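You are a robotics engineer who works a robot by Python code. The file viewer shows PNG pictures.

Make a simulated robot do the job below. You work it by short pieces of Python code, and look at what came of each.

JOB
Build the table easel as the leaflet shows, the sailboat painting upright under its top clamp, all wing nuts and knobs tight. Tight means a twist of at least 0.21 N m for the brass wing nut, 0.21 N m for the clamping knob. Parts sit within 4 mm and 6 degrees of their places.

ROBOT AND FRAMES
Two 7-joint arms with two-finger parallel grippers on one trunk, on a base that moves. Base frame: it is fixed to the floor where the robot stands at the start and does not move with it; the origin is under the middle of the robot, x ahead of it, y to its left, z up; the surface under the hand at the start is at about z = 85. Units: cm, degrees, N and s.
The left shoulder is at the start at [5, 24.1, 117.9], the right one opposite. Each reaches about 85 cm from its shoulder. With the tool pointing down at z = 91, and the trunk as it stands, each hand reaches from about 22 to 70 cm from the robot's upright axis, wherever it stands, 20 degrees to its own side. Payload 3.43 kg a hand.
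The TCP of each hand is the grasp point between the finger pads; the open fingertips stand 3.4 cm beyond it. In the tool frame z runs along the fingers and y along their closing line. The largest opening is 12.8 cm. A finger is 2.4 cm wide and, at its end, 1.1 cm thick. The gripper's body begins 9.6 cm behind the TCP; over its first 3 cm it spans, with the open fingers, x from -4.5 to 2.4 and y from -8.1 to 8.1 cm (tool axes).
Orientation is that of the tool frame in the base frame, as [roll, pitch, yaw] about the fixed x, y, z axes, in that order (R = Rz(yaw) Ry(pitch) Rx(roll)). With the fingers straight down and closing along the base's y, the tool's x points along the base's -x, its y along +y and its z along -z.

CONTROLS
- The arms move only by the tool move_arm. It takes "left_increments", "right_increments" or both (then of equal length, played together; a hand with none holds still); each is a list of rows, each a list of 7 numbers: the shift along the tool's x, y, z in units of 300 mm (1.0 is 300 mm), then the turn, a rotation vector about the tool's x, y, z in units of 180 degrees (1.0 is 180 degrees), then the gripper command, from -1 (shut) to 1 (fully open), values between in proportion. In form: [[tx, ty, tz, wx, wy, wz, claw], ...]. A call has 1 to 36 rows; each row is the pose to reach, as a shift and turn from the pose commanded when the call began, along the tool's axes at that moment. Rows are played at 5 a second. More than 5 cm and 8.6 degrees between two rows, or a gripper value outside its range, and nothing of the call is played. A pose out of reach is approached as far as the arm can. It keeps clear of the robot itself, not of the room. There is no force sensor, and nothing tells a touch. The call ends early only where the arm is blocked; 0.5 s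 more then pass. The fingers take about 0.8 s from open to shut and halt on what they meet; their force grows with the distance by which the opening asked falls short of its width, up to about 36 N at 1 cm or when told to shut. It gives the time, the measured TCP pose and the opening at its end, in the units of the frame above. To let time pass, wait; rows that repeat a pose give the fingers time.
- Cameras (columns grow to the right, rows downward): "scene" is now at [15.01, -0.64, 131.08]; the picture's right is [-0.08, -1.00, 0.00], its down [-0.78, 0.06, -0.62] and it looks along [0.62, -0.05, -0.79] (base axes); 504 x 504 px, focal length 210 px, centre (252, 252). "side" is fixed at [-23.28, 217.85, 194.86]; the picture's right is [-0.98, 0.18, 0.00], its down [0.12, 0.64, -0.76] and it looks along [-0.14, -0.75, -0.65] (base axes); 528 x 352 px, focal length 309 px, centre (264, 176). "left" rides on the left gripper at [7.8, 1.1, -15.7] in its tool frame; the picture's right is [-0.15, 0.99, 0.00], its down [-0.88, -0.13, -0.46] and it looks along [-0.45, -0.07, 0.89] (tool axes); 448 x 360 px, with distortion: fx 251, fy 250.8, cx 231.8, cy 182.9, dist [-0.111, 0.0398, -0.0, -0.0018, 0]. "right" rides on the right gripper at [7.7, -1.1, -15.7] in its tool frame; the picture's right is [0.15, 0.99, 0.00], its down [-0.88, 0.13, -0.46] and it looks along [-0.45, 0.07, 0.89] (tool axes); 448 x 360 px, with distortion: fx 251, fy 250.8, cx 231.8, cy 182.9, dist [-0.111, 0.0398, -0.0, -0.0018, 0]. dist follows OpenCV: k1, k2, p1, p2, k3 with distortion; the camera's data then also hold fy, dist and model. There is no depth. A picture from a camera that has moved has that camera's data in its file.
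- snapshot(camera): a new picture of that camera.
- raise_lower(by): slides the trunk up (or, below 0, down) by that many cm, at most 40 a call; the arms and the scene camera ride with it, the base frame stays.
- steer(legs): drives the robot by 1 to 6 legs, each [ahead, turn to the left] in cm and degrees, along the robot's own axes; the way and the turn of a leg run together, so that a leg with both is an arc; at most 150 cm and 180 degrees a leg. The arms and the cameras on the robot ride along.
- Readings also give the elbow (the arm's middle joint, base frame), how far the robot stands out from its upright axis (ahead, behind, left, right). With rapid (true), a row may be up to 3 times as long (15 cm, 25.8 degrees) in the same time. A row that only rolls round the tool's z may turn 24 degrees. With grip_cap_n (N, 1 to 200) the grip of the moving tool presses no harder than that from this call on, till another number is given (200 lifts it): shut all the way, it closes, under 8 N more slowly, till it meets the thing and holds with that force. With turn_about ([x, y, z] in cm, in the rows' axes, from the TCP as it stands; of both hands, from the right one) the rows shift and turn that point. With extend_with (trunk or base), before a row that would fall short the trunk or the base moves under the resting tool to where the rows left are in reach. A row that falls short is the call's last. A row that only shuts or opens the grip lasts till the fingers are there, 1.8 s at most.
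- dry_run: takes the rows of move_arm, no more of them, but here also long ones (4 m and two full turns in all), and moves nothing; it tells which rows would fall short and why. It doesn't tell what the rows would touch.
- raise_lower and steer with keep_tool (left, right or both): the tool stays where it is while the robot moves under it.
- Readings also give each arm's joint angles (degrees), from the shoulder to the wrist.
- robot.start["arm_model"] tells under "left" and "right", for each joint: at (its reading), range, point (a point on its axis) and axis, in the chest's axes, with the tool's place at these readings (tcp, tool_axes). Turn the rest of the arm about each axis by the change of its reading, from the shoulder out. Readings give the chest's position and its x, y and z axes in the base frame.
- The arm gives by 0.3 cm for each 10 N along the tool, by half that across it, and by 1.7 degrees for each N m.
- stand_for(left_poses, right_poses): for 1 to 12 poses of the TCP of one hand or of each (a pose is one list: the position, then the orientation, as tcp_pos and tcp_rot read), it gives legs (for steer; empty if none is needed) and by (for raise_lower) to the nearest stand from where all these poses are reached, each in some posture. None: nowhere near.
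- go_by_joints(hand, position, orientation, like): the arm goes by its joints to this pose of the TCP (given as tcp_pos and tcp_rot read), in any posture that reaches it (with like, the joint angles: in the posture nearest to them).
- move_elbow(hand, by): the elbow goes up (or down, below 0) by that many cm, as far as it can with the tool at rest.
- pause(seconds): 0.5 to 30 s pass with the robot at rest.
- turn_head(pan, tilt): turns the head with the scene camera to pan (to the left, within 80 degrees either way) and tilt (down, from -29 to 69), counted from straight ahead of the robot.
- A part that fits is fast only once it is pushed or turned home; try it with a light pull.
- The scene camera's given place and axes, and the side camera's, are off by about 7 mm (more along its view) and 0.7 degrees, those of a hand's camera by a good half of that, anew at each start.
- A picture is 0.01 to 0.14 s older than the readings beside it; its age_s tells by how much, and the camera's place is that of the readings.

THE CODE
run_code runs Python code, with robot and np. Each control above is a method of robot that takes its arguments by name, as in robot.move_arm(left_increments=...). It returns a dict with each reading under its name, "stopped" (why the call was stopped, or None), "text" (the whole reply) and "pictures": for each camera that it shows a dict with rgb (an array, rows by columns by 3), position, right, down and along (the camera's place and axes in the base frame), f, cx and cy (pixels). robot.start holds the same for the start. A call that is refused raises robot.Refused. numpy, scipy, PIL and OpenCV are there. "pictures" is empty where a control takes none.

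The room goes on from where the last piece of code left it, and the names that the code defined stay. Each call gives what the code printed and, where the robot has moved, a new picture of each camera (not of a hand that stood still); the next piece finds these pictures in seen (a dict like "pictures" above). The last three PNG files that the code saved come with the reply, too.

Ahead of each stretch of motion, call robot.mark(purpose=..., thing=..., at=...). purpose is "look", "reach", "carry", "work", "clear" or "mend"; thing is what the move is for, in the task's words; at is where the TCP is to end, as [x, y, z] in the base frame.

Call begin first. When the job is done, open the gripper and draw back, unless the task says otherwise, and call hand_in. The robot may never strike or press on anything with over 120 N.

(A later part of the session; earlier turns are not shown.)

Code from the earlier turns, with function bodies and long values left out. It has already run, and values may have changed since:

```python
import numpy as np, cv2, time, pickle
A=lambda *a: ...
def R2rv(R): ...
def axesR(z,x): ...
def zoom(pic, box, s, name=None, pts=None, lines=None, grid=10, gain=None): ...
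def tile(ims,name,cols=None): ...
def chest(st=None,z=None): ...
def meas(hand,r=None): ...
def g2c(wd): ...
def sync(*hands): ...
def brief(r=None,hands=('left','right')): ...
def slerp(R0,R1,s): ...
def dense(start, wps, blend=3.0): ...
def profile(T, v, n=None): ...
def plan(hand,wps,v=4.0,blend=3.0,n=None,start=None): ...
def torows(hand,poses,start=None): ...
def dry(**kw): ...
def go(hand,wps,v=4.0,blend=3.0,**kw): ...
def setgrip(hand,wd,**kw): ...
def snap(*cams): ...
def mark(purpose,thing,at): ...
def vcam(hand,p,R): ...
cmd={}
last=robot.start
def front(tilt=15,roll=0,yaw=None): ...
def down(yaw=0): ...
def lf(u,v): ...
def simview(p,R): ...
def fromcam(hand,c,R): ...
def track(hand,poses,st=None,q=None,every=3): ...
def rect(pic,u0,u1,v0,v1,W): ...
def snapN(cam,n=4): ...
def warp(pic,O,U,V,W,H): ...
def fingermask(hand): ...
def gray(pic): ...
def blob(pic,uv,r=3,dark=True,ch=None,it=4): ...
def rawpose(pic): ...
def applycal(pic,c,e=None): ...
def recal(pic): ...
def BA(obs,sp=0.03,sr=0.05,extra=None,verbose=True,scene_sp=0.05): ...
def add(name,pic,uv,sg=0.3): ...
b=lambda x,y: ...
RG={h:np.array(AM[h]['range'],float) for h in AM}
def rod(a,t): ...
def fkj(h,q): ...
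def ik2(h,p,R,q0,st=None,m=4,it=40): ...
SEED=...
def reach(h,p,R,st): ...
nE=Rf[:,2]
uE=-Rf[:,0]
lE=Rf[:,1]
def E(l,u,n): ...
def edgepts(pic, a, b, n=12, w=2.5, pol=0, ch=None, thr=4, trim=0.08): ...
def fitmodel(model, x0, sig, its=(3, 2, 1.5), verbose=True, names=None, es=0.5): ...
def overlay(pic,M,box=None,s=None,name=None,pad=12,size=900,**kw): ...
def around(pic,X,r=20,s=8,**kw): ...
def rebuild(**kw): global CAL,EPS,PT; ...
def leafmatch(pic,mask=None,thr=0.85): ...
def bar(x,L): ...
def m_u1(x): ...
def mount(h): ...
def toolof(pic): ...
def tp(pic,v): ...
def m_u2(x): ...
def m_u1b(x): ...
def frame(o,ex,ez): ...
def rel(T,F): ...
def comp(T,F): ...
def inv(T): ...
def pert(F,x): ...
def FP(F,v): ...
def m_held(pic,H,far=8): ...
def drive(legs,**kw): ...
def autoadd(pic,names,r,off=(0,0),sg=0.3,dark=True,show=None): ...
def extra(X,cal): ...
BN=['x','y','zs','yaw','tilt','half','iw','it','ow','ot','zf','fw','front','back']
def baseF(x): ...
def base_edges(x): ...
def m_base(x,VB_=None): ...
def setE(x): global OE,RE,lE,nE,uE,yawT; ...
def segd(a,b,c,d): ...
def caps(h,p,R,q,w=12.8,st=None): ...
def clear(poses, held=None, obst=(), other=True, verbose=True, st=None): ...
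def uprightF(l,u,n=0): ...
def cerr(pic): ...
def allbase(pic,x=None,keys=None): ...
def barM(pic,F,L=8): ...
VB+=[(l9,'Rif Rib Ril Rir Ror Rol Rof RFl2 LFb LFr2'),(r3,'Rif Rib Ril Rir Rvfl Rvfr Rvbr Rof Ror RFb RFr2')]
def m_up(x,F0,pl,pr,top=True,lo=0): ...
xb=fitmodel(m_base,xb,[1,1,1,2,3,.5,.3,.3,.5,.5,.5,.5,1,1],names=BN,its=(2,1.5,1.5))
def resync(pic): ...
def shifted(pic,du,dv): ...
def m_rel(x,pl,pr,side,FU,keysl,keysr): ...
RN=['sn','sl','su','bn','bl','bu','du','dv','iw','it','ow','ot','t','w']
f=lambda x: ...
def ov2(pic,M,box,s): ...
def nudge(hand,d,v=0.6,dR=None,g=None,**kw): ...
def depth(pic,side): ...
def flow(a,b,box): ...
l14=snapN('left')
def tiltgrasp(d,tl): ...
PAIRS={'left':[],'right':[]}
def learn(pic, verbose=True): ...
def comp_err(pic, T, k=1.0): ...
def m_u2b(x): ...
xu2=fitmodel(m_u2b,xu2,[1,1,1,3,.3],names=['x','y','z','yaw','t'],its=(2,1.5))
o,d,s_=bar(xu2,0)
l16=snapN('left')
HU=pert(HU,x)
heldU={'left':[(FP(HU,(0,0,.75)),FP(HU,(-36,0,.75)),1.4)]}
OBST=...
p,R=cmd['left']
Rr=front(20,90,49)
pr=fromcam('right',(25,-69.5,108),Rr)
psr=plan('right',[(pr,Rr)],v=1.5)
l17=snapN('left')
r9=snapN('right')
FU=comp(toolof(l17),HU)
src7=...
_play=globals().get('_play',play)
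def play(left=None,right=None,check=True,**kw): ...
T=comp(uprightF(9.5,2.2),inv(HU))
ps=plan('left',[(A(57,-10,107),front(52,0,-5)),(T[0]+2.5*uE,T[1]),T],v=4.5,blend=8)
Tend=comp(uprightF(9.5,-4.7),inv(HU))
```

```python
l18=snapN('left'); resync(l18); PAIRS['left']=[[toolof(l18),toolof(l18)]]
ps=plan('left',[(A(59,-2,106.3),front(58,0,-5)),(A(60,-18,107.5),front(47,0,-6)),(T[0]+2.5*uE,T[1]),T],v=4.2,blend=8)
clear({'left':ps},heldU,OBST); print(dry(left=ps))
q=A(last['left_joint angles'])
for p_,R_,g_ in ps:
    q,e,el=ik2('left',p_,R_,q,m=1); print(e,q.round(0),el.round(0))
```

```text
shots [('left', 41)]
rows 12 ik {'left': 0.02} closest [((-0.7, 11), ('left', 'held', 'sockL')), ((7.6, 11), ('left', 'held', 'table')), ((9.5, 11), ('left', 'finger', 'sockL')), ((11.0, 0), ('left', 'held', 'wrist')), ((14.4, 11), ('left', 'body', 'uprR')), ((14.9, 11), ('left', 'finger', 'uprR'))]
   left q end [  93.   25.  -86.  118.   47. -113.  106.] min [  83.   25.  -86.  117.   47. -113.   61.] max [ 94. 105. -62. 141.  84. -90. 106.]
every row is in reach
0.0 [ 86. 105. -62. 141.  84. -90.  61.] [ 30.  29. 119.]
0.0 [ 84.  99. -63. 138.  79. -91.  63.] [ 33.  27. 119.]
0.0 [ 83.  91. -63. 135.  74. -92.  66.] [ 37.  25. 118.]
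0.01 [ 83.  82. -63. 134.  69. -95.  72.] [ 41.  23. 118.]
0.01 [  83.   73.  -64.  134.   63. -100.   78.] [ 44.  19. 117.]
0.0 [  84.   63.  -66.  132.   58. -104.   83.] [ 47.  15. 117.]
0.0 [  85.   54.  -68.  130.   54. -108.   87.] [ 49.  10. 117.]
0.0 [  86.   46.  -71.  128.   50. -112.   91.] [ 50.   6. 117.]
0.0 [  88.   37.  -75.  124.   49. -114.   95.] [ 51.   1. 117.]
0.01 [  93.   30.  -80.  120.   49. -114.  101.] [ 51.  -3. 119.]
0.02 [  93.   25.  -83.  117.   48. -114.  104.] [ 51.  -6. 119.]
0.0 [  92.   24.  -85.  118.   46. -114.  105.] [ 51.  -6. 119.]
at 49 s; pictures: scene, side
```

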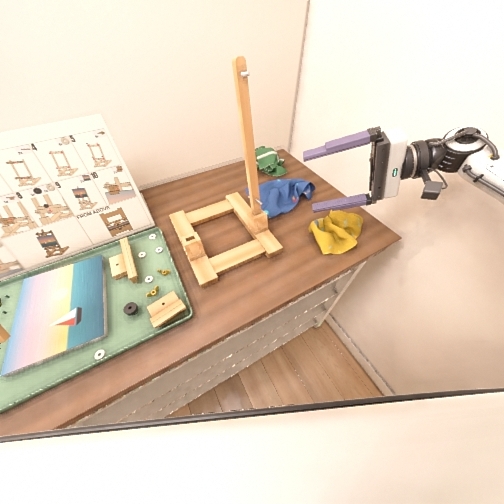

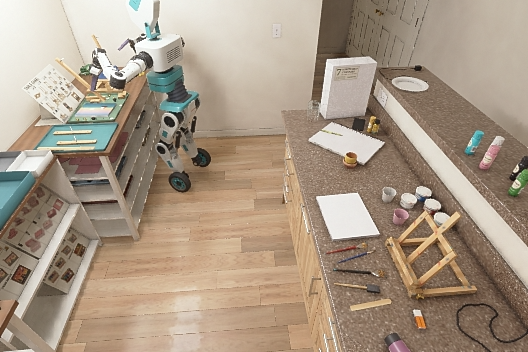

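```python
ps=plan('left',[(A(59,-2,106.3),front(58,0,-8)),(A(60,-18,107.5),front(48,0,-14)),(T[0]+2.5*uE,T[1]),T],v=3.4,blend=8)
mark('carry','second upright',Tend[0])
play(left=ps)
l18=snapN('left'); r10=snapN('right'); learn(l18)
FU=comp(toolof(l18),HU)
overlay(l18,allbase(l18)+barM(l18,FU),box=(170,0,270,90),s=8,name='a.png')
overlay(r10,allbase(r10)+barM(r10,FU,30),box=(190,0,330,100),s=8,name='b.png')
```

```text
t 52.4 stopped None base [3.76, -19.24, -30.0] chest z 117.63
  left [ 53.64 -33.68 105.92] [-179.1, 50.1, 174.3] w 2.1 q [105.5, 24.3, -99.1, 118.4, 56.0, -103.1, 114.3] err(tool) [-0.02 -0.03  0.09] [ 0.14 -0.25 -0.11]
shots [('left', 42)]
shots [('right', 43)]
learn [ 0.06 -0.    0.04 -0.06 -0.07  0.01] err now [ 0.06 -0.    0.  ] [ 0.1  -0.07  0.  ]
at 52 s; pictures: scene, left, side, a.png, b.png
```

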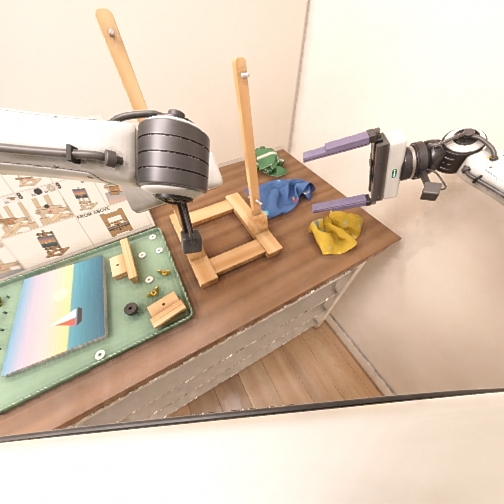

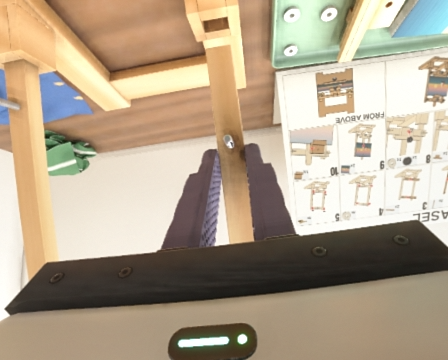

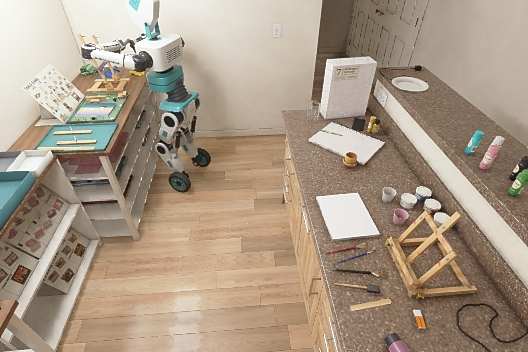

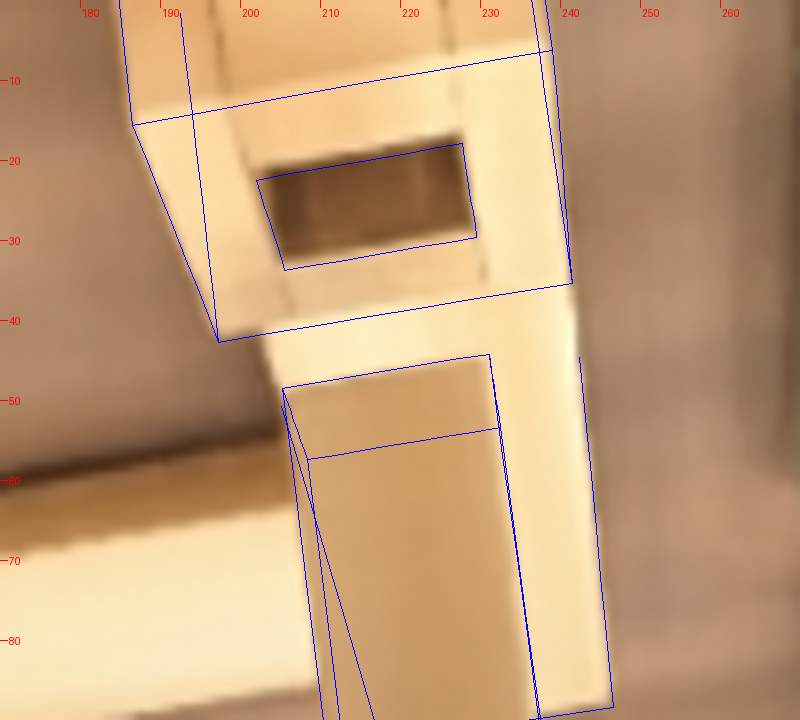

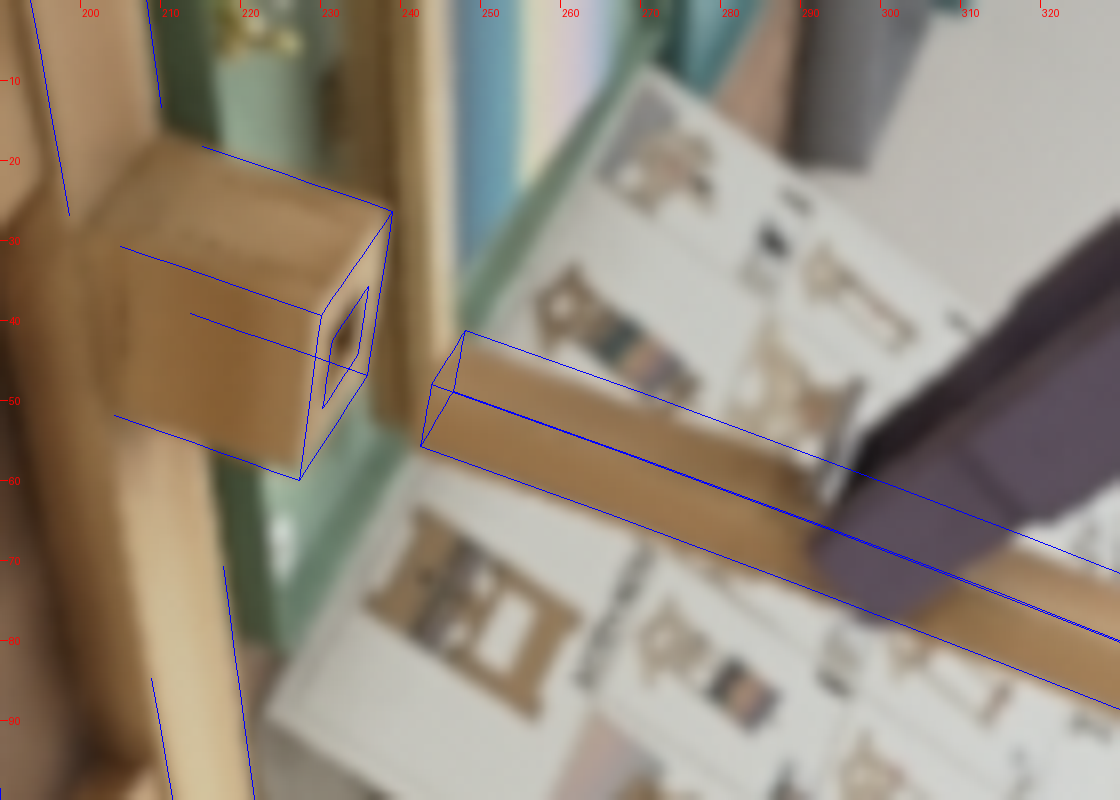

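```python
print(leafmatch(l18),leafmatch(r10,thr=0.8)); ims=autoadd(l18,['w4','w5','w6'],3)+autoadd(l17,['k1','k2','lh','xAH1','xAH2'],4)+autoadd(l17,['w2','w3'],3)
tile(ims,'c.png',10)
rebuild(extra=extra)
VB+=[(l18,'Lif Lib Lil Lir Lor Lol Lof LFl2 Lvfr Lvfl'),(r9,'Rvfr Rvbr Rof Ror RFb RFr2 RFf Lof Lor Lvbr'),(l14,'Lif Lib Lil Lir LFb LFr2 RFl1 RFr1')]
xb=fitmodel(m_base,xb,[1,1,1,2,3,.5,.3,.3,.5,.5,.5,.5,1,1],names=BN,its=(2,1.5,1.5)); xb[4]=12; setE(xb)
xu2=fitmodel(m_u2b,xu2,[1,1,1,3,.3],names=['x','y','z','yaw','t'],its=(2,1.5)); o,d,s_=bar(xu2,0)
HU=rel(toolof(l16),frame(xu2[:3],-d,(0,0,-1)))
x=fitmodel(lambda x:m_held(l16,pert(HU,x)),np.zeros(6),[.3,.3,.02,.1,.1,1]); HU=pert(HU,x); print(HU[0],R2rv(HU[1]))
FU=comp(toolof(l18),HU)
f=lambda x:m_rel(x,l18,r10,'L',FU,'Lif Lib Lil Lir Lof Lol Lor Lvfl Lvfr','Lif Lib Lil Lir Lvfl Lvbr Lof Lor')
xr=fitmodel(f,[0]*12+[1.55,2.12],[.1]*3+[.08]*3+[1,1]+[.1]*4+[.05,.05],names=RN,its=(2,1.5,1.5))
cen=FP((FU[0]+RE@xr[3:6],FU[1]),(0,0,xr[12]/2)); off=RE.T@(cen-E(9.5,0,0))-xr[:3]; print('bar end centre - socket centre (n,l,u)',off,R2rv(axesR(nE,-uE).T@FU[1]))
M=f(xr); tile([ov2(l18,M,(180,0,260,80),9),ov2(r10,M,(205,10,285,90),9)],'a.png')
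```

```text
11 0
left [ 0.15  0.27 -0.18  0.19 -0.64  0.11] +- [0.03 0.03 0.04 0.06 0.04 0.04]
right [0.6  0.38 0.69 0.11 0.08 0.06] +- [0.07 0.08 0.07 0.09 0.08 0.06]
scene [-0.23  0.05 -0.59 -0.23 -0.36  0.36] +- [0.07 0.09 0.06 0.07 0.06 0.04]
  0 scene 15 rms 0.1 worst w2 0.2 eps [ 0.01  0.01  0.01 -0.01  0.   -0.01]
  2 left 27 rms 0.17 worst sockL 0.5 eps [-0.   -0.    0.01  0.01 -0.    0.04]
  4 left 33 rms 0.1 worst w1 0.3 eps [-0.02  0.01  0.   -0.05 -0.06 -0.03]
  6 left 26 rms 0.08 worst lf26 0.2 eps [ 0.07  0.01  0.02 -0.02  0.04  0.06]
  10 left 16 rms 0.1 worst lf24 0.2 eps [ 0.02 -0.01 -0.01  0.02  0.07 -0.01]
  11 scene 43 rms 0.2 worst bFRib 0.5 eps [ 0.    0.02 -0.01 -0.01  0.   -0.01]
  12 right 15 rms 0.26 worst sockL 0.4 eps [ 0.    0.02  0.   -0.08  0.01 -0.01]
  13 left 5 rms 0.18 worst nB 0.4 eps [-0.    0.02 -0.01 -0.02 -0.01  0.01]
  14 scene 42 rms 0.13 worst lf10 0.4 eps [ 0.    0.02  0.01 -0.01  0.01 -0.02]
  15 left 5 rms 0.05 worst xAH2 0.1 eps [ 0.    0.01  0.01 -0.02  0.01 -0.01]
  17 left 9 rms 0.17 worst lf29 0.3 eps [-0.04 -0.03  0.01  0.09 -0.08 -0.02]
  19 scene 25 rms 0.18 worst bFRi 0.5 eps [-0.   -0.02 -0.01  0.01 -0.01  0.02]
  20 left 1 rms 0.83 worst lf33 0.8 eps [-0.02 -0.   -0.01  0.01 -0.08  0.  ]
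  21 right 9 rms 0.23 worst w5 0.3 eps [-0.01 -0.    0.01  0.01 -0.08 -0.  ]
  22 left 2 rms 0.32 worst w4 0.4 eps [-0.   -0.02 -0.01  0.07  0.02 -0.03]
  23 right 2 rms 0.22 worst lf9 0.3 eps [ 0.01 -0.   -0.01  0.04  0.06  0.02]
  27 left 1 rms 0.53 worst w6 0.5 eps [-0.01 -0.01  0.    0.02 -0.04 -0.03]
  34 left 2 rms 0.18 worst w6 0.2 eps [ 0.01  0.   -0.   -0.    0.02  0.01]
  36 scene 5 rms 0.11 worst w2 0.1 eps [-0.01 -0.03  0.    0.02 -0.    0.01]
  37 left 5 rms 0.12 worst w1 0.2 eps [ 0.   -0.01 -0.    0.01  0.01  0.02]
  39 left 7 rms 0.23 worst xAH2 0.4 eps [ 0.01  0.02 -0.   -0.04  0.04 -0.01]
  42 left 14 rms 0.3 worst lf33 0.8 eps [ 0.    0.01  0.01 -0.03  0.    0.01]
fit x=52.81(0.01) y=-43.13(0.01) zs=92.10(0.01) yaw=-6.20(0.03) tilt=11.47(0.31) half=9.49(0.01) iw=2.26(0.02) it=1.65(0.02) ow=4.26(0.01) ot=3.98(0.02) zf=87.24(0.02) fw=4.63(0.02) front=10.66(0.02) back=17.41(0.03)
  res 19e:-0.0 19e:0.2 19e:-0.0 19e:0.2 19e:-0.2 19e:0.1 19e:-0.4 19e:-0.1 19e:0.0 19e:-0.0 19e:0.0 19e:-0.1 19e:-0.2 19e:-0.2 19e:-0.1 19e:0.3 19e:0.3 19e:-0.2 20e:-0.1 20e:0.2 20e:0.1 20e:-0.1 20e:-0.1 20e:0.0 20e:0.8 20e:0.1 20e:0.3 12e:0.1 12e:0.2 12e:-0.2 12e:-0.2 12e:-0.1 12e:0.1 12e:-0.1 12e:-0.3 12e:0.5 11e:-0.2 11e:0.1 11e:-0.3 11e:-0.2 11e:0.0 11e:-0.4 11e:0.2 11e:-0.2 11e:-0.4 11e:-0.1 11e:-0.4 2e:-0.2 2e:-0.1 2e:-0.6 2e:-0.5 2e:-0.5 2e:0.3 2e:-0.3 21e:0.0 21e:0.1 21e:-0.1 21e:0.4 22e:-0.3 22e:-0.2 22e:0.1 22e:0.8 22e:0.1 22e:0.3 22e:-0.1 22e:-0.1 22e:-0.1 22e:-0.2 23e:0.7 23e:0.8 23e:-0.6 23e:0.2 23e:0.4 23e:-0.1 23e:0.0 23e:0.8 23e:-0.7 23e:0.3 23e:-0.1 42e:0.1 42e:-0.0 42e:-0.0 42e:-0.3 42e:-0.0 42e:-0.1 42e:0.1 42e:-0.0 42e:-0.0 42e:- 40e:-0.1 40e:0.0 40e:0.8 40e:-0.6 40e:0.2 40e:0.0 40e:0.5 40e:-0.2 40e:-0.4 40e:-0.4 34e:-0.3 34e:-0.1 34e:0.8 34e:0.8 34e:-0.1 34e:0.9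 34e:-0.7 34e:0.1
fit x=40.55(0.02) y=33.66(0.01) z=87.00(0.03) yaw=-1.76(0.04) t=1.49(0.05)
  res 13e:-0.2 13e:-0.0 13e:0.4 0e:0.1 0e:0.2 0e:-0.1 0e:-0.0 0e:-0.3 2e:0.2 2e:0.0 2e:-0.3 2e:-0.1 37e:-0.1 37e:0.0 37e:0.1
fit 0=-0.08(0.02) 1=0.12(0.02) 2=-0.00(0.02) 3=0.00(0.10) 4=-0.00(0.10) 5=-0.00(0.23)
  res 38e:0.1 38e:-0.1 38e:0.0
[8.78 0.06 7.5 ] [ -0.26 -28.15   0.27]
fit sn=-0.11(0.07) sl=-0.00(0.01) su=0.07(0.05) bn=0.09(0.07) bl=-0.01(0.01) bu=-0.02(0.05) du=-0.69(0.38) dv=0.11(0.31) iw=0.01(0.03) it=0.03(0.03) ow=-0.03(0.03) ot=0.02(0.04) t=1.49(0.05) w=2.21(0.03)
  res 42e:0.0 42e:-0.0 42e:-0.1 42e:-0.1 42e:0.0 42e:0.0 42e:-0.0 42e:- 42e:-0.2 43e:0.4 43e:-0.1 43e:0.7 43e:0.0 43e:-0.0 43e:-0.1 43e:0.0 43e:-0.2 42e:0.4 42e:-0.1 42e:-0.0 43e:-0.2 43e:0.1
bar end centre - socket centre (n,l,u) [ 0.39 -0.03  2.22] [ 0.14 -0.14 -0.14]
at 52 s; pictures: c.png, a.png
```

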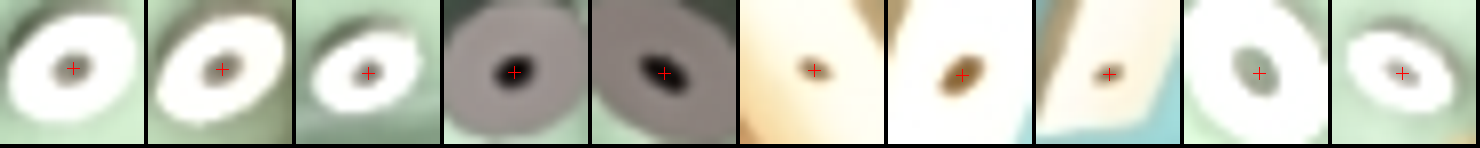

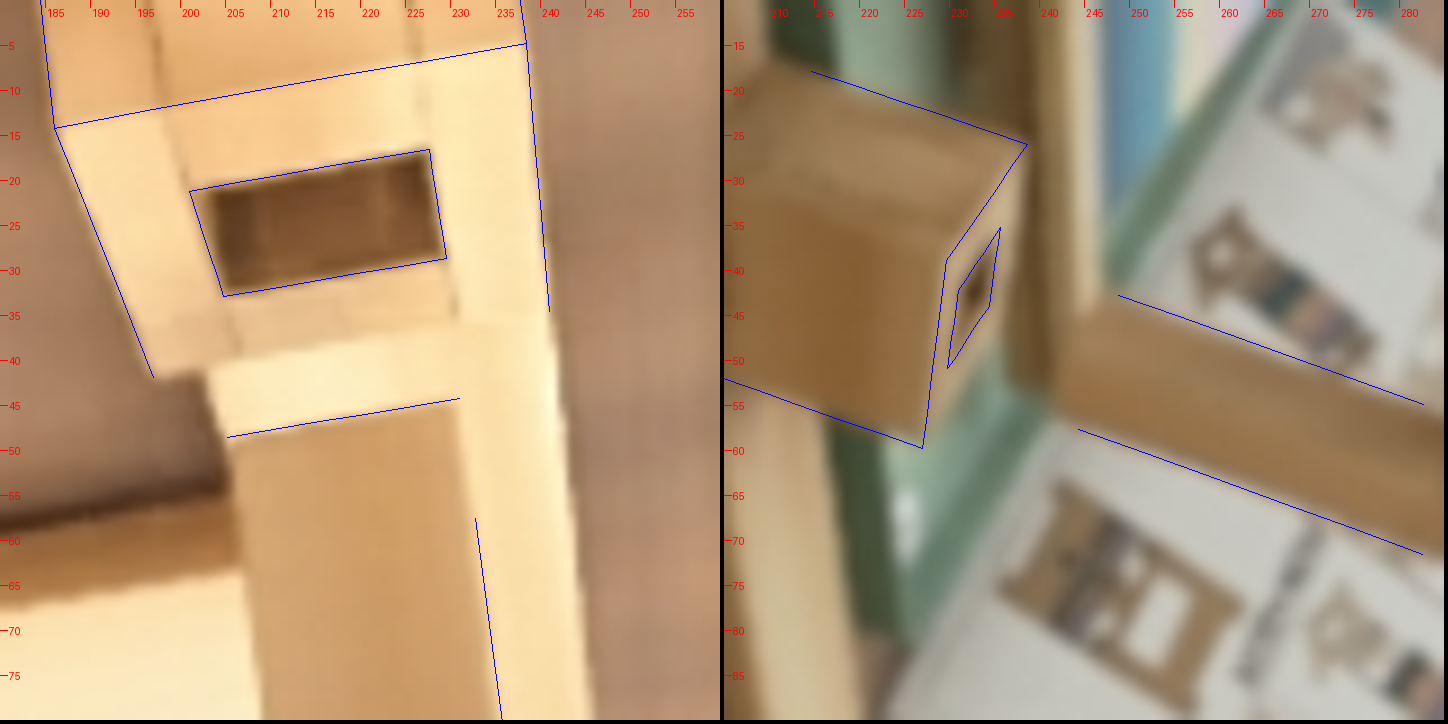

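```python
nudge('left',-0.33*nE+0.03*lE-1.7*uE,v=0.7)
l19=snapN('left'); r11=snapN('right',6); print(cerr(l19))
FU=comp(toolof(l19),HU)
f=lambda x:m_rel(x,l19,r11,'L',FU,'Lif Lof Lol Lor Lvfl Lvfr','Lif Lir Lvfl Lvbr Lof Lor')
xr=fitmodel(f,[0]*12+[1.52,2.17],[.1]*3+[.1]*3+[1,1]+[.05]*4+[.05,.05],names=RN,its=(2,1.5,1.5))
cen=FP((FU[0]+RE@xr[3:6],FU[1]),(0,0,xr[12]/2)); off=RE.T@(cen-E(9.5,0,0))-xr[:3]; print('bar end centre - socket centre (n,l,u)',off,R2rv(axesR(nE,-uE).T@FU[1]))
M=f(xr); tile([ov2(l19,M,(180,10,260,90),8),ov2(r11,M,(205,10,275,80),9),zoom(l19,(180,10,260,90),8),zoom(r11,(205,10,275,80),9,gain=(.1,.8))],'a.png',2)
```

```text
t 54.6 stopped None base [3.76, -19.24, -30.0] chest z 117.65
  left [ 52.83 -33.6  104.3 ] [-179.2, 49.9, 174.2] w 2.1 q [103.8, 23.5, -99.9, 119.6, 54.6, -103.8, 116.6] err(tool) [ 0.16 -0.08 -0.02] [ 0.09  0.02 -0.  ]
shots [('left', 44)]
shots [('right', 45)]
(array([-0.06, -0.07,  0.06]), array([-0.03, -0.05, -0.04]))
fit sn=-0.06(0.07) sl=-0.03(0.01) su=0.04(0.04) bn=0.06(0.07) bl=-0.04(0.01) bu=-0.02(0.04) du=0.02(0.37) dv=-0.09(0.30) iw=0.01(0.05) it=-0.01(0.04) ow=-0.02(0.02) ot=0.01(0.04) t=1.53(0.04) w=2.14(0.02)
  res 44e:-0.1 44e:0.1 44e:-0.1 44e:0.0 44e:-0.1 44e:0.0 45e:0.9 45e:-0.6 45e:0.1 45e:-0.1 45e:-0.5 45e:0.9 44e:-0.0 44e:-0.0 44e:-0.0 45e:-0.1 45e:0.0
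bar end centre - socket centre (n,l,u) [-0.11 -0.07  0.59] [ 0.01 -0.12 -0.13]
at 55 s; pictures: scene, left, side, a.png
```

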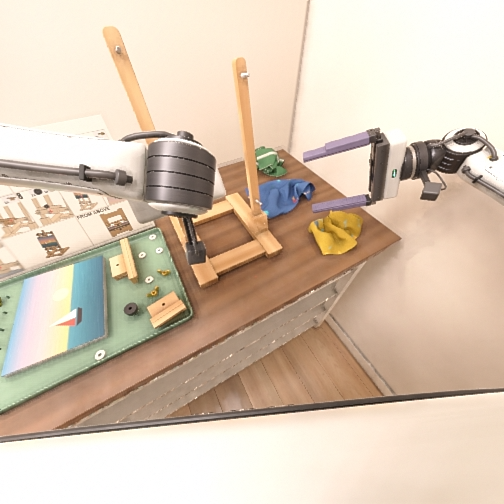

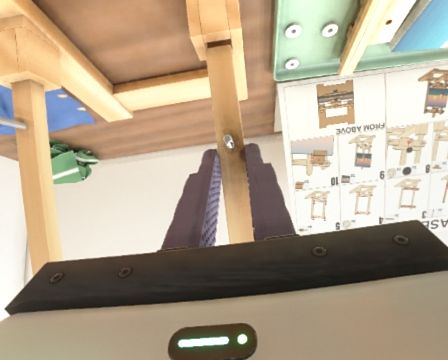

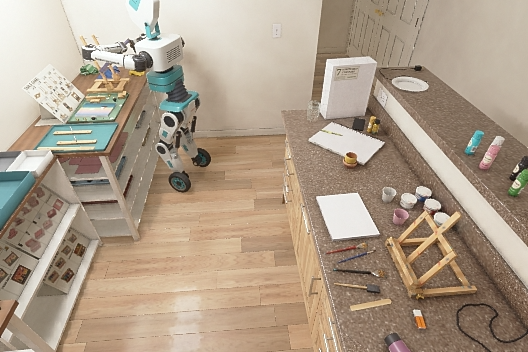

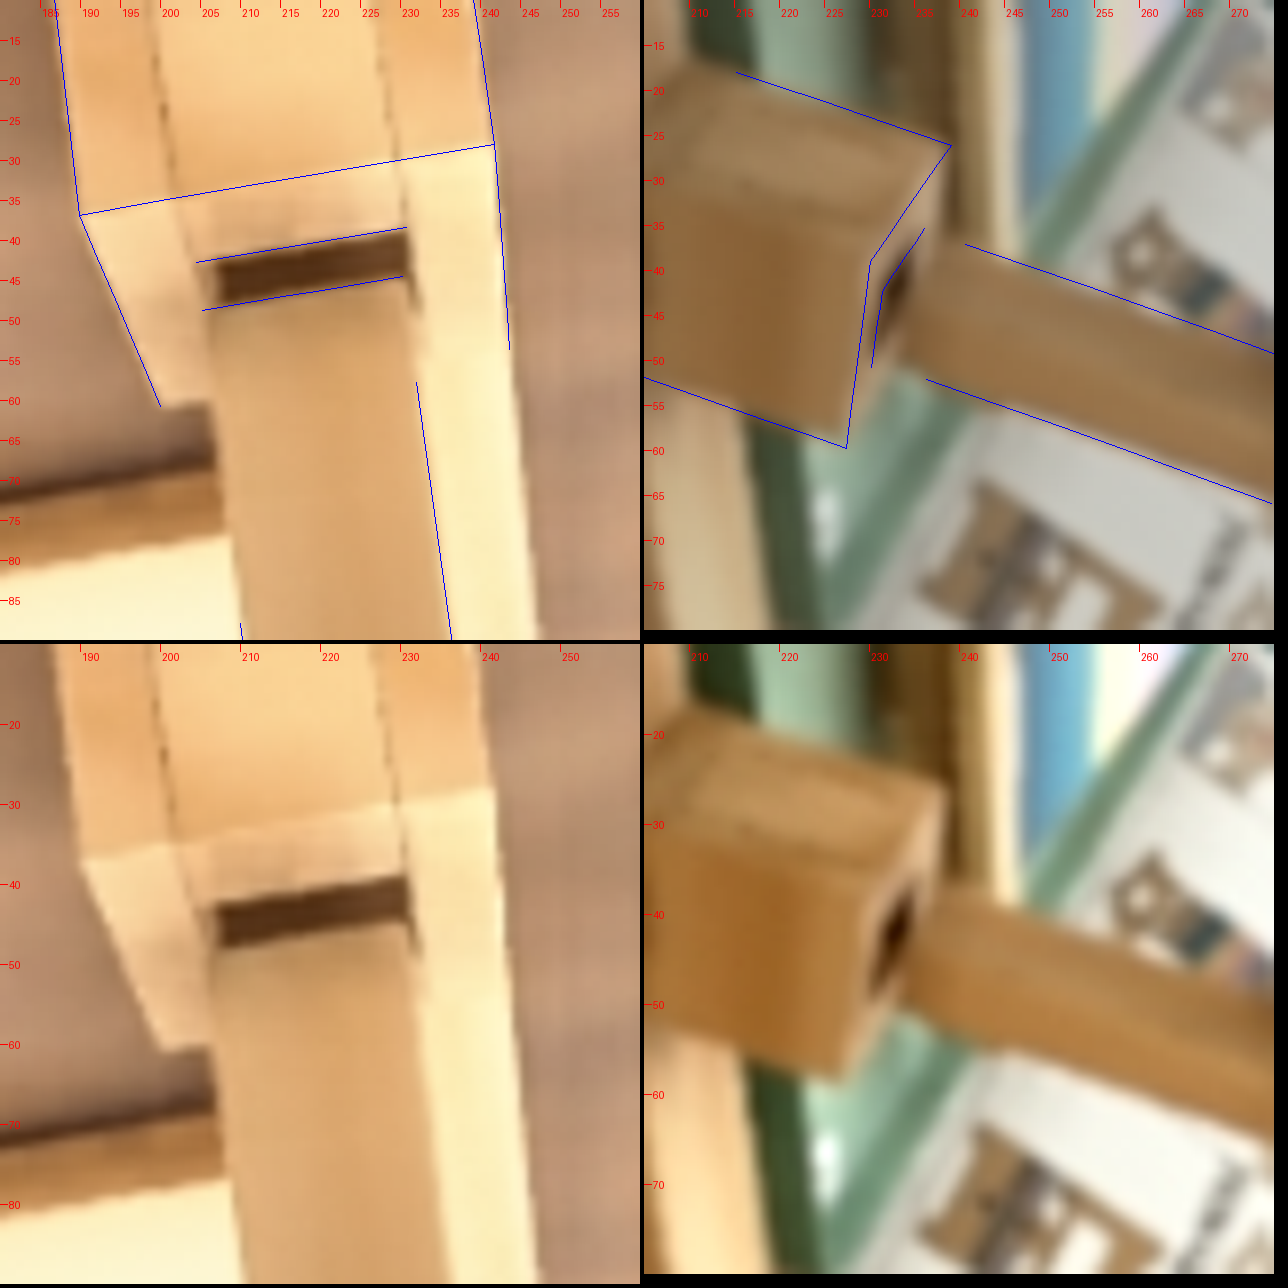

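```python
p,R=cmd['left']; c=0.09*nE+0.05*lE
ps=[(p+c-u*uE,R,0) for u in (0.1,0.3,0.55,0.85,1.2,1.4)]
mark('work','second upright',p-4.8*uE)
play(left=ps)
l20=snapN('left',2); e=cerr(l20); print(RE.T@e[0],e[1],depth(l20,9.5))
tile([zoom(l20,(180,10,260,90),8,grid=5)],'a.png')
```

```text
t 56.2 stopped None base [3.76, -19.24, -30.0] chest z 117.65
  left [ 52.64 -33.61 102.98] [-179.2, 49.9, 174.2] w 2.1 q [102.3, 23.2, -101.0, 119.9, 52.9, -103.6, 117.8] err(tool) [ 0.1  -0.16 -0.05] [ 0.09  0.02 -0.  ]
shots [('left', 46)]
[-0.04 -0.1   0.11] [ 0.01 -0.04  0.11] [-0.12 -0.01 -0.7 ]
at 56 s; pictures: scene, left, side, a.png
```

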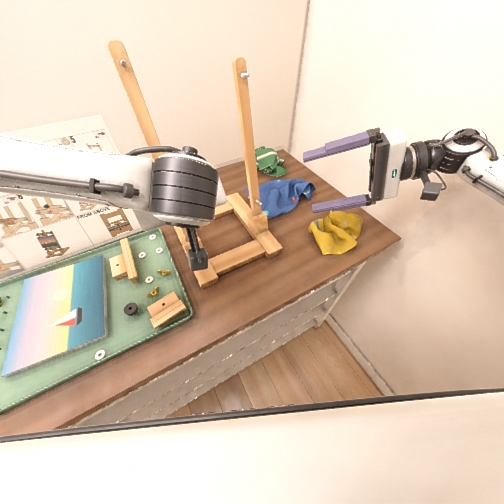

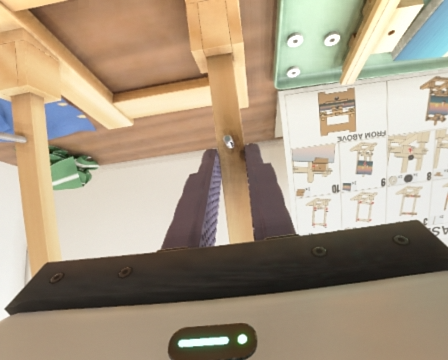

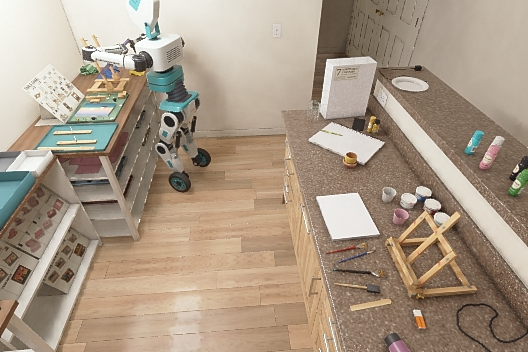

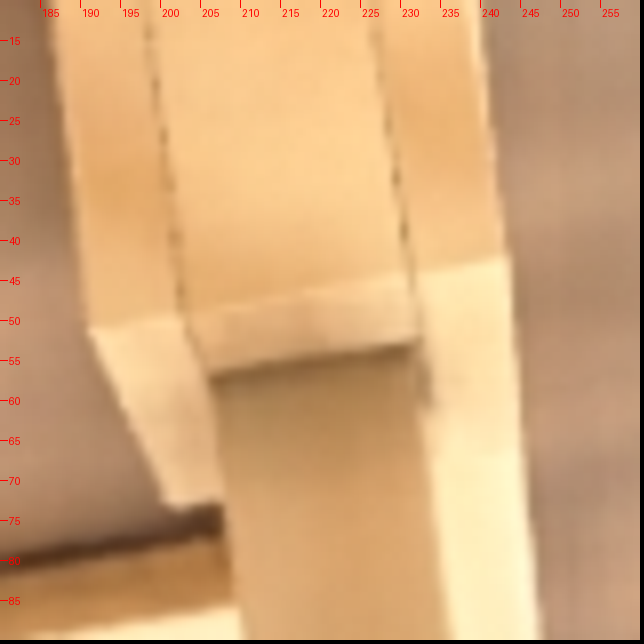

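```python
nudge('left',-4.0*uE+0.05*lE+0.04*nE,v=0.9)
l21=snapN('left',2); e=cerr(l21); print(RE.T@e[0],e[1],depth(l21,9.5))
tile([zoom(l21,(180,60,270,160),7,grid=5)],'a.png')
```

```text
t 57.8 stopped None base [3.76, -19.24, -30.0] chest z 118.16
  left [ 51.87 -33.54  99.81] [-179.0, 50.7, 174.5] w 2.1 q [98.3, 21.6, -104.8, 120.5, 47.9, -103.6, 122.1] err(tool) [-0.49 -0.23 -0.52] [ 0.06 -0.78 -0.18]
shots [('left', 47)]
[-0.12 -0.1   0.6 ] [-0.05 -0.74 -0.16] [-0.02  0.   -4.17]
at 58 s; pictures: scene, left, side, a.png
```

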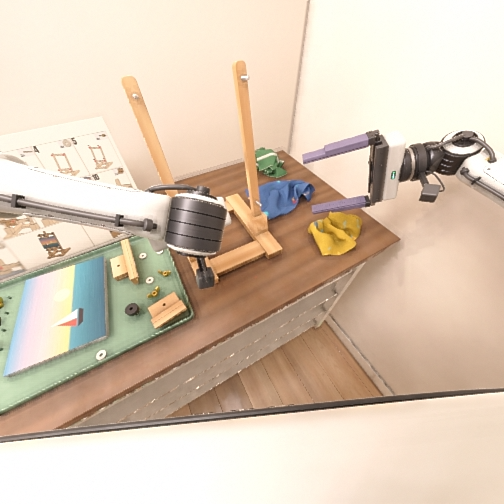

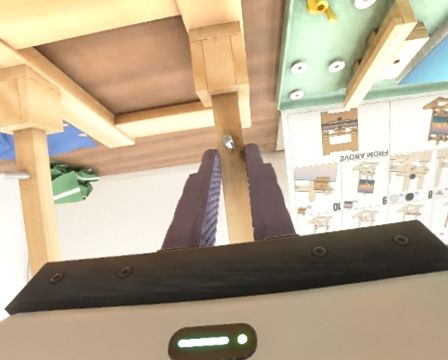

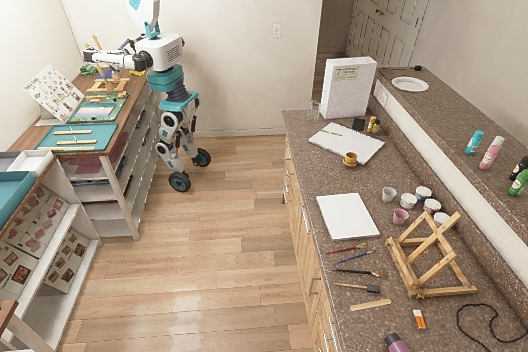

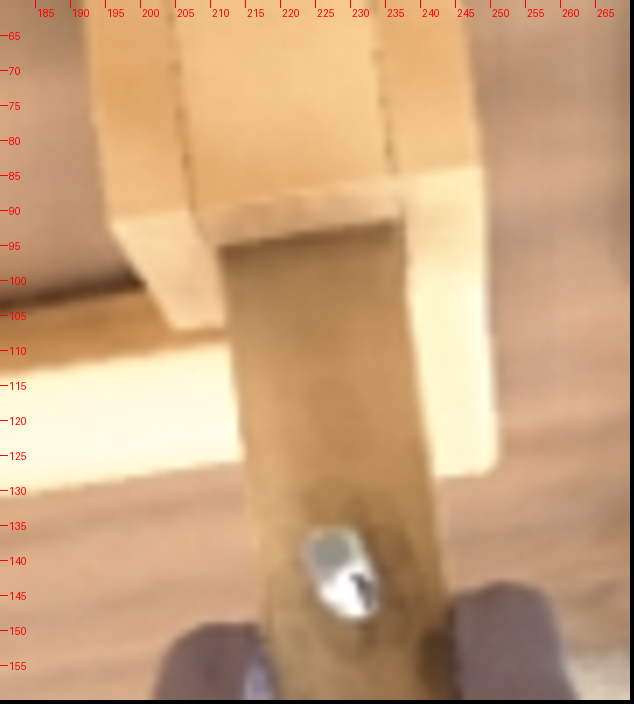

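```python
p,R=cmd['left']; p=p+0.5*uE
mark('clear','second upright',p-6*R[:,2]+A(0,1,2))
ps=[(p,R,0),(p,R,5.5),(p,R,5.5),(p,R,5.5)]+plan('left',[(p-6*R[:,2]+A(0,0.5,2),front(42,0,-10),6)],v=3,start=(p,R,5.5))
clear({'left':ps},obst=OBST[:1])
play(left=ps)
l22=snapN('left'); r12=snapN('right',6); s8=snapN('scene',6); learn(l22)
FL=uprightF(9.5,-4.2); FR=uprightF(-9.5,-4.2)
overlay(l22,barM(l22,FL,36)+barM(l22,FR,36),box=(0,40,300,270),s=4,name='a.png')
overlay(r12,barM(r12,FL,36)+barM(r12,FR,36),box=(130,0,448,230),s=4,name='b.png')
overlay(s8,barM(s8,FL,36)+barM(s8,FR,36),box=(100,40,300,270),s=4,name='c.png')
```

```text
rows 9 ik {'left': 0.02} closest [((11.3, 0), ('left', 'finger', 'table')), ((12.0, 8), ('left', 'fore', 'head')), ((12.0, 8), ('left', 'wrist', 'head')), ((12.6, 8), ('left', 'fore', 'chest')), ((12.6, 8), ('left', 'wrist', 'chest')), ((12.8, 1), ('left', 'finger', 'uprR'))]
   left q end [ 104.   22.  -96.  128.   60. -109.  120.] min [  98.   22. -105.  120.   48. -109.  120.] max [ 104.   22.  -96.  128.   60. -103.  121.]
t 61.4 stopped None base [3.76, -19.24, -30.0] chest z 117.92
  left [ 47.49 -32.43 105.37] [179.8, 48.0, 170.0] w 5.91 q [114.9, 19.8, -104.3, 127.4, 66.4, -99.9, 125.3] err(tool) [ 0.07 -0.13  0.05] [-0.2 -0.  -0. ]
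shots [('left', 48)]
shots [('right', 49)]
shots [('scene', 50)]
learn [ 0.01 -0.02  0.01  0.02  0.    0.03] err now [ 0.   -0.05  0.04] [-0.07  0.01  0.02]
at 61 s; pictures: scene, left, side, a.png, b.png, c.png
```

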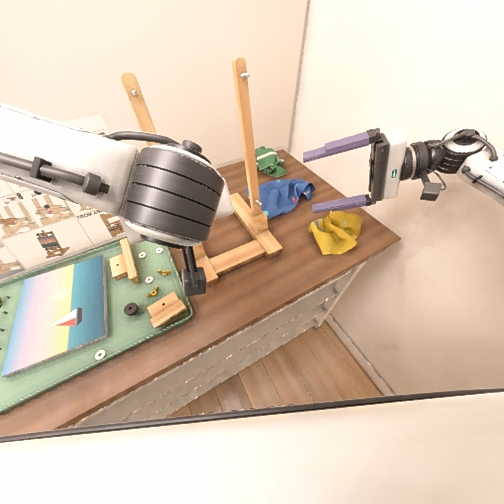

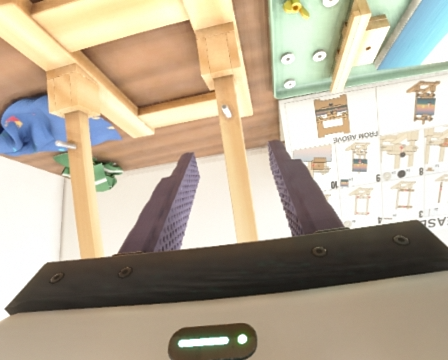

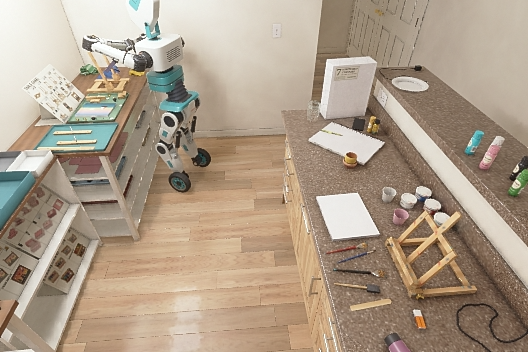

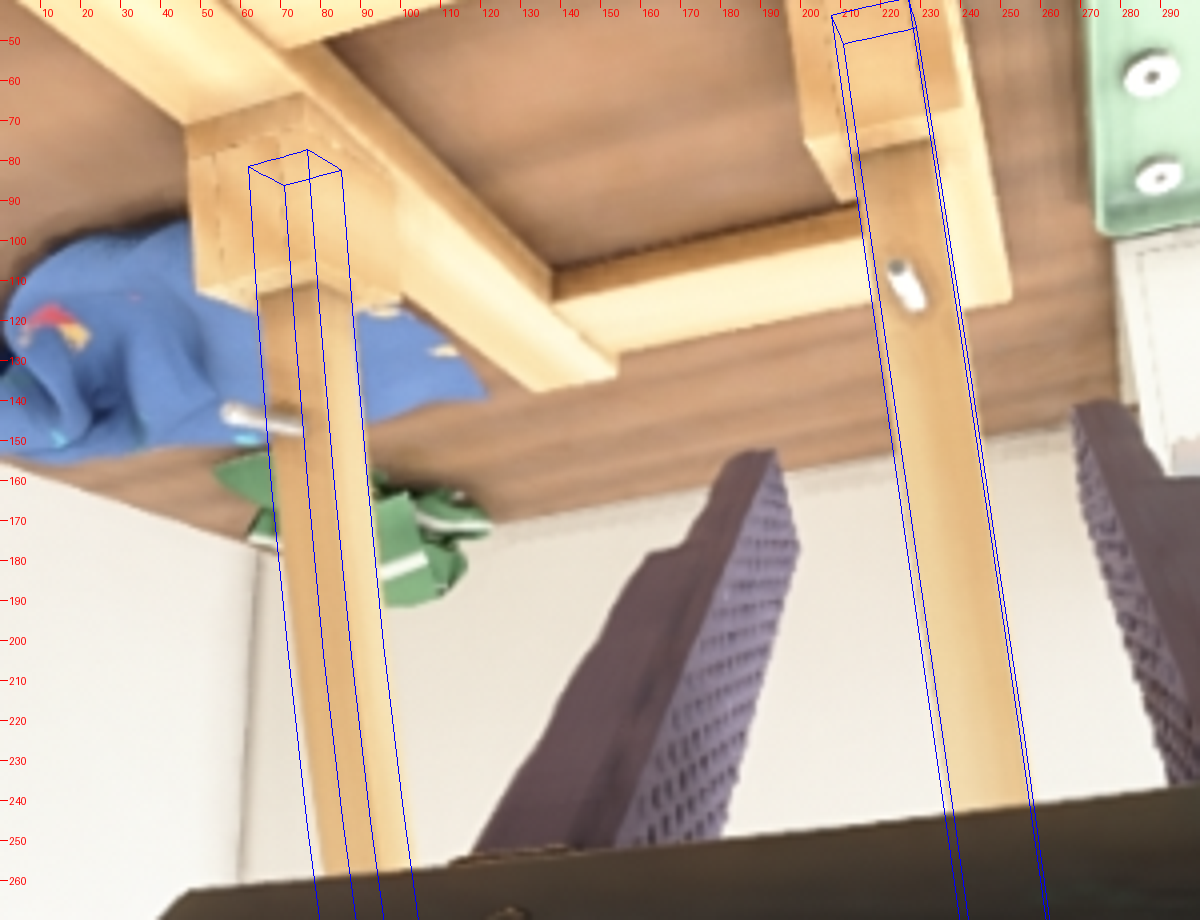

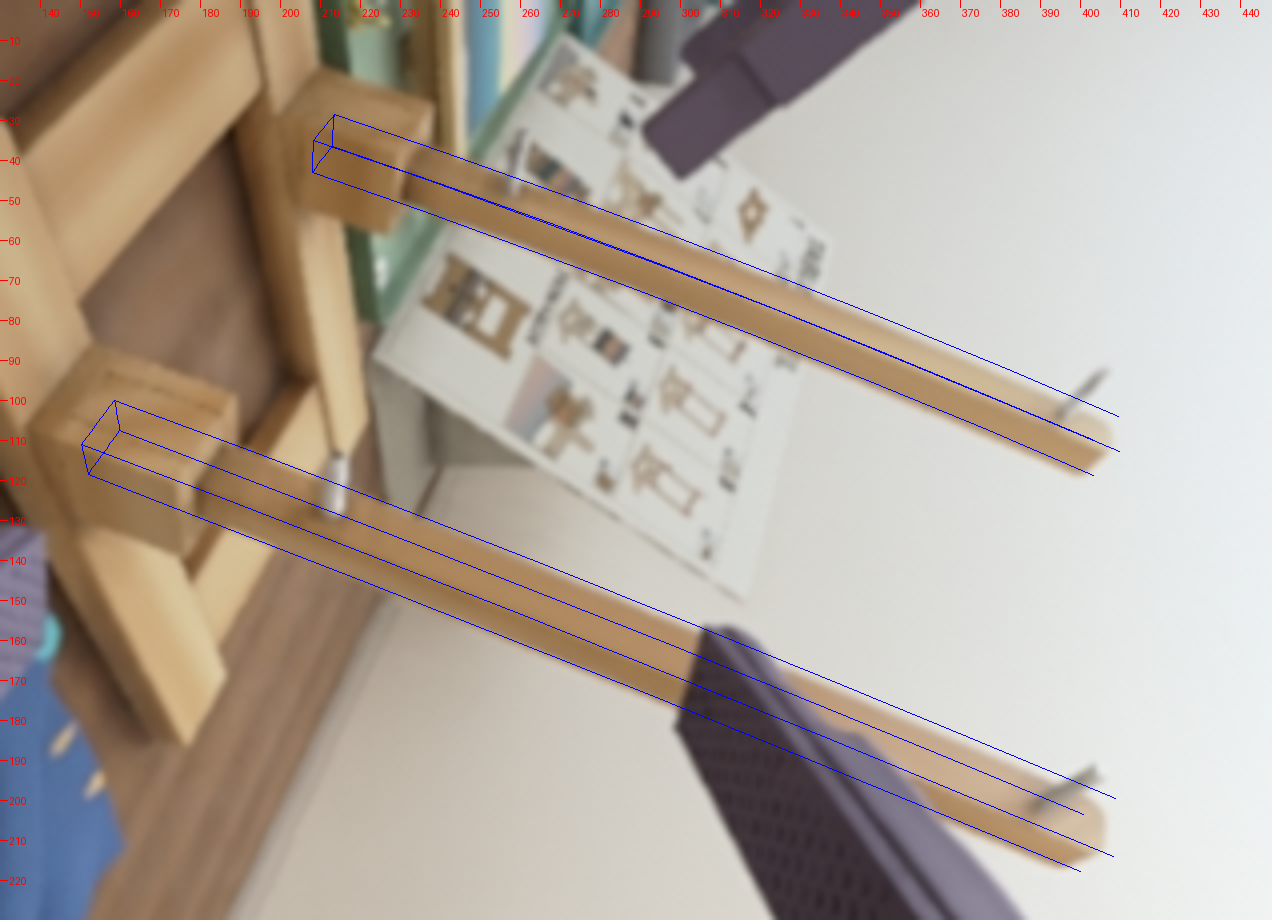

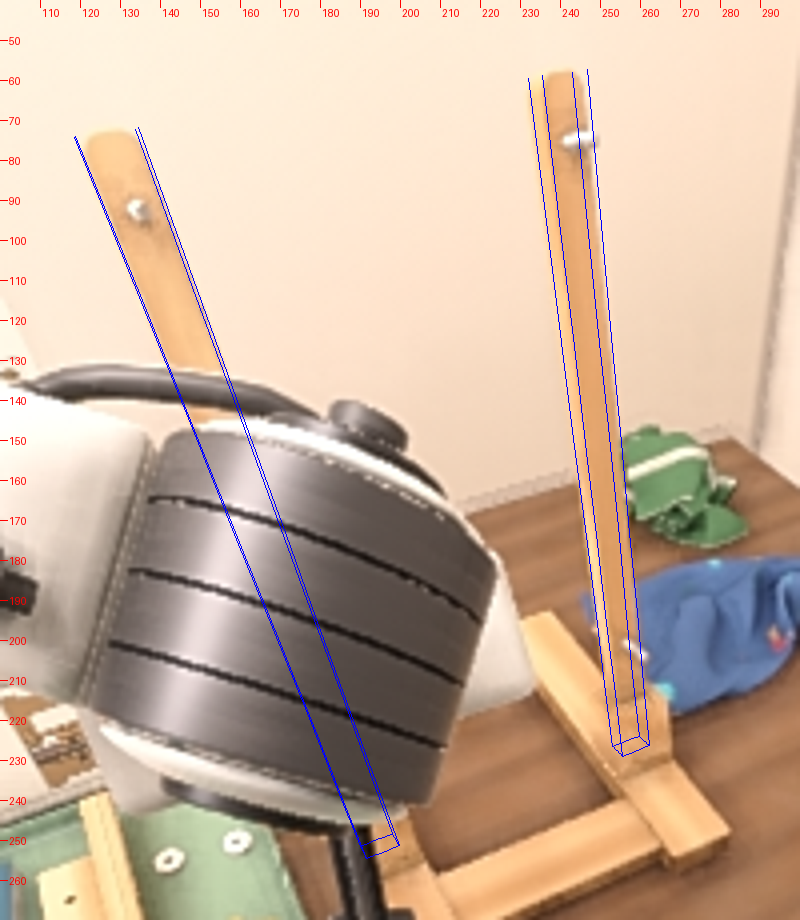

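```python
def margin(h,q): return float(np.min(np.minimum(q-RG[h][:,0],RG[h][:,1]-q)))
def swivel(h,p,R,st=None,q0=None):
    # best posture along the elbow's circle
    best=None
    for s in ([q0] if q0 is not None else [])+SEED[h]+([[125,10,-110,110,70,-95,40]] if h=='left' else []):
        for m in (25,18,12,7,3):
            q,e,el=ik2(h,p,R,s,st,m=m,it=30)
            if e<0.05:
                if best is None or margin(h,q)>best[0]: best=(round(margin(h,q)),q.round(0),el.round(0))
                break
    return best
def xbarTool(u,tl,n=-1.0,l=0):
    R=rod(uE,np.radians(-tl))@axesR(nE,lE); return E(l,u,n-0.6)-3.4*R[:,2],R
for tl in (0,15,25):
    for u in (4.2,29.3):
        for n in (-1,-6):
            T=xbarTool(u,tl,n); print(tl,u,n,T[0],swivel('left',*T),rel(chest(),(T[0]-23.6*T[1][:,2],T[1]))[0])
```

```text
0 4.2 -1 [ 48.81 -42.7   97.24] (7, array([ 103.,  -16., -131.,   98.,   47., -107.,   55.]), array([ 40., -24., 123.])) [ 29.94  -7.14 -15.77]
0 4.2 -6 [ 43.95 -42.17  98.28] (12, array([  21.,  -11.,  -64.,  101.,  -66., -101.,  -28.]), array([ 26., -13.,  90.])) [ 25.47  -9.12 -14.73]
0 29.3 -1 [ 54.   -43.26 121.8 ] (21, array([ 136.,   -2., -118.,   99.,   63.,  -94.,   30.]), array([ 38., -14., 139.])) [34.71 -5.02  8.78]
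0 29.3 -6 [ 49.14 -42.73 122.84] (16, array([ 139.,   -5., -114.,  103.,   68.,  -99.,   32.]), array([ 36., -15., 141.])) [30.24 -7.01  9.82]
15 4.2 -1 [ 49.02 -41.84  97.22] (28, array([ 24.,   6., -62., 113., -48., -87., -25.]), array([33., -6., 90.])) [ 27.93  -0.39 -15.96]
15 4.2 -6 [ 44.16 -41.31  98.26] (21, array([ 22.,   3., -67., 116., -54., -94., -27.]), array([31., -7., 89.])) [ 23.46  -2.37 -14.92]
15 29.3 -1 [ 54.21 -42.4  121.77] (30, array([ 135.,   12., -117.,  114.,   49.,  -85.,   30.]), array([ 42.,  -8., 139.])) [32.7   1.73  8.59]
15 29.3 -6 [ 49.35 -41.87 122.81] (26, array([ 142.,    7., -115.,  118.,   58.,  -88.,   34.]), array([ 38.,  -9., 142.])) [28.23 -0.25  9.63]
25 4.2 -1 [ 49.28 -41.3   97.18] (18, array([ 61.,  23., -97., 120., -21., -97.,   8.]), array([ 47.,  -5., 104.])) [ 27.58   4.29 -16.29]
25 4.2 -6 [ 44.41 -40.78  98.22] (18, array([ 39.,  17., -81., 124., -37., -97., -12.]), array([40., -4., 95.])) [ 23.11   2.31 -15.25]
25 29.3 -1 [ 54.46 -41.87 121.73] (23, array([ 133.,   21., -116.,  121.,   40.,  -77.,   28.]), array([ 44.,  -3., 138.])) [32.35  6.41  8.26]
25 29.3 -6 [ 49.6  -41.34 122.77] (19, array([122.,  22., -99., 125.,  39., -93.,  20.]), array([ 47.,  -5., 133.])) [27.88  4.43  9.3 ]
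at 61 s; pictures: none, as the robot has not moved
```

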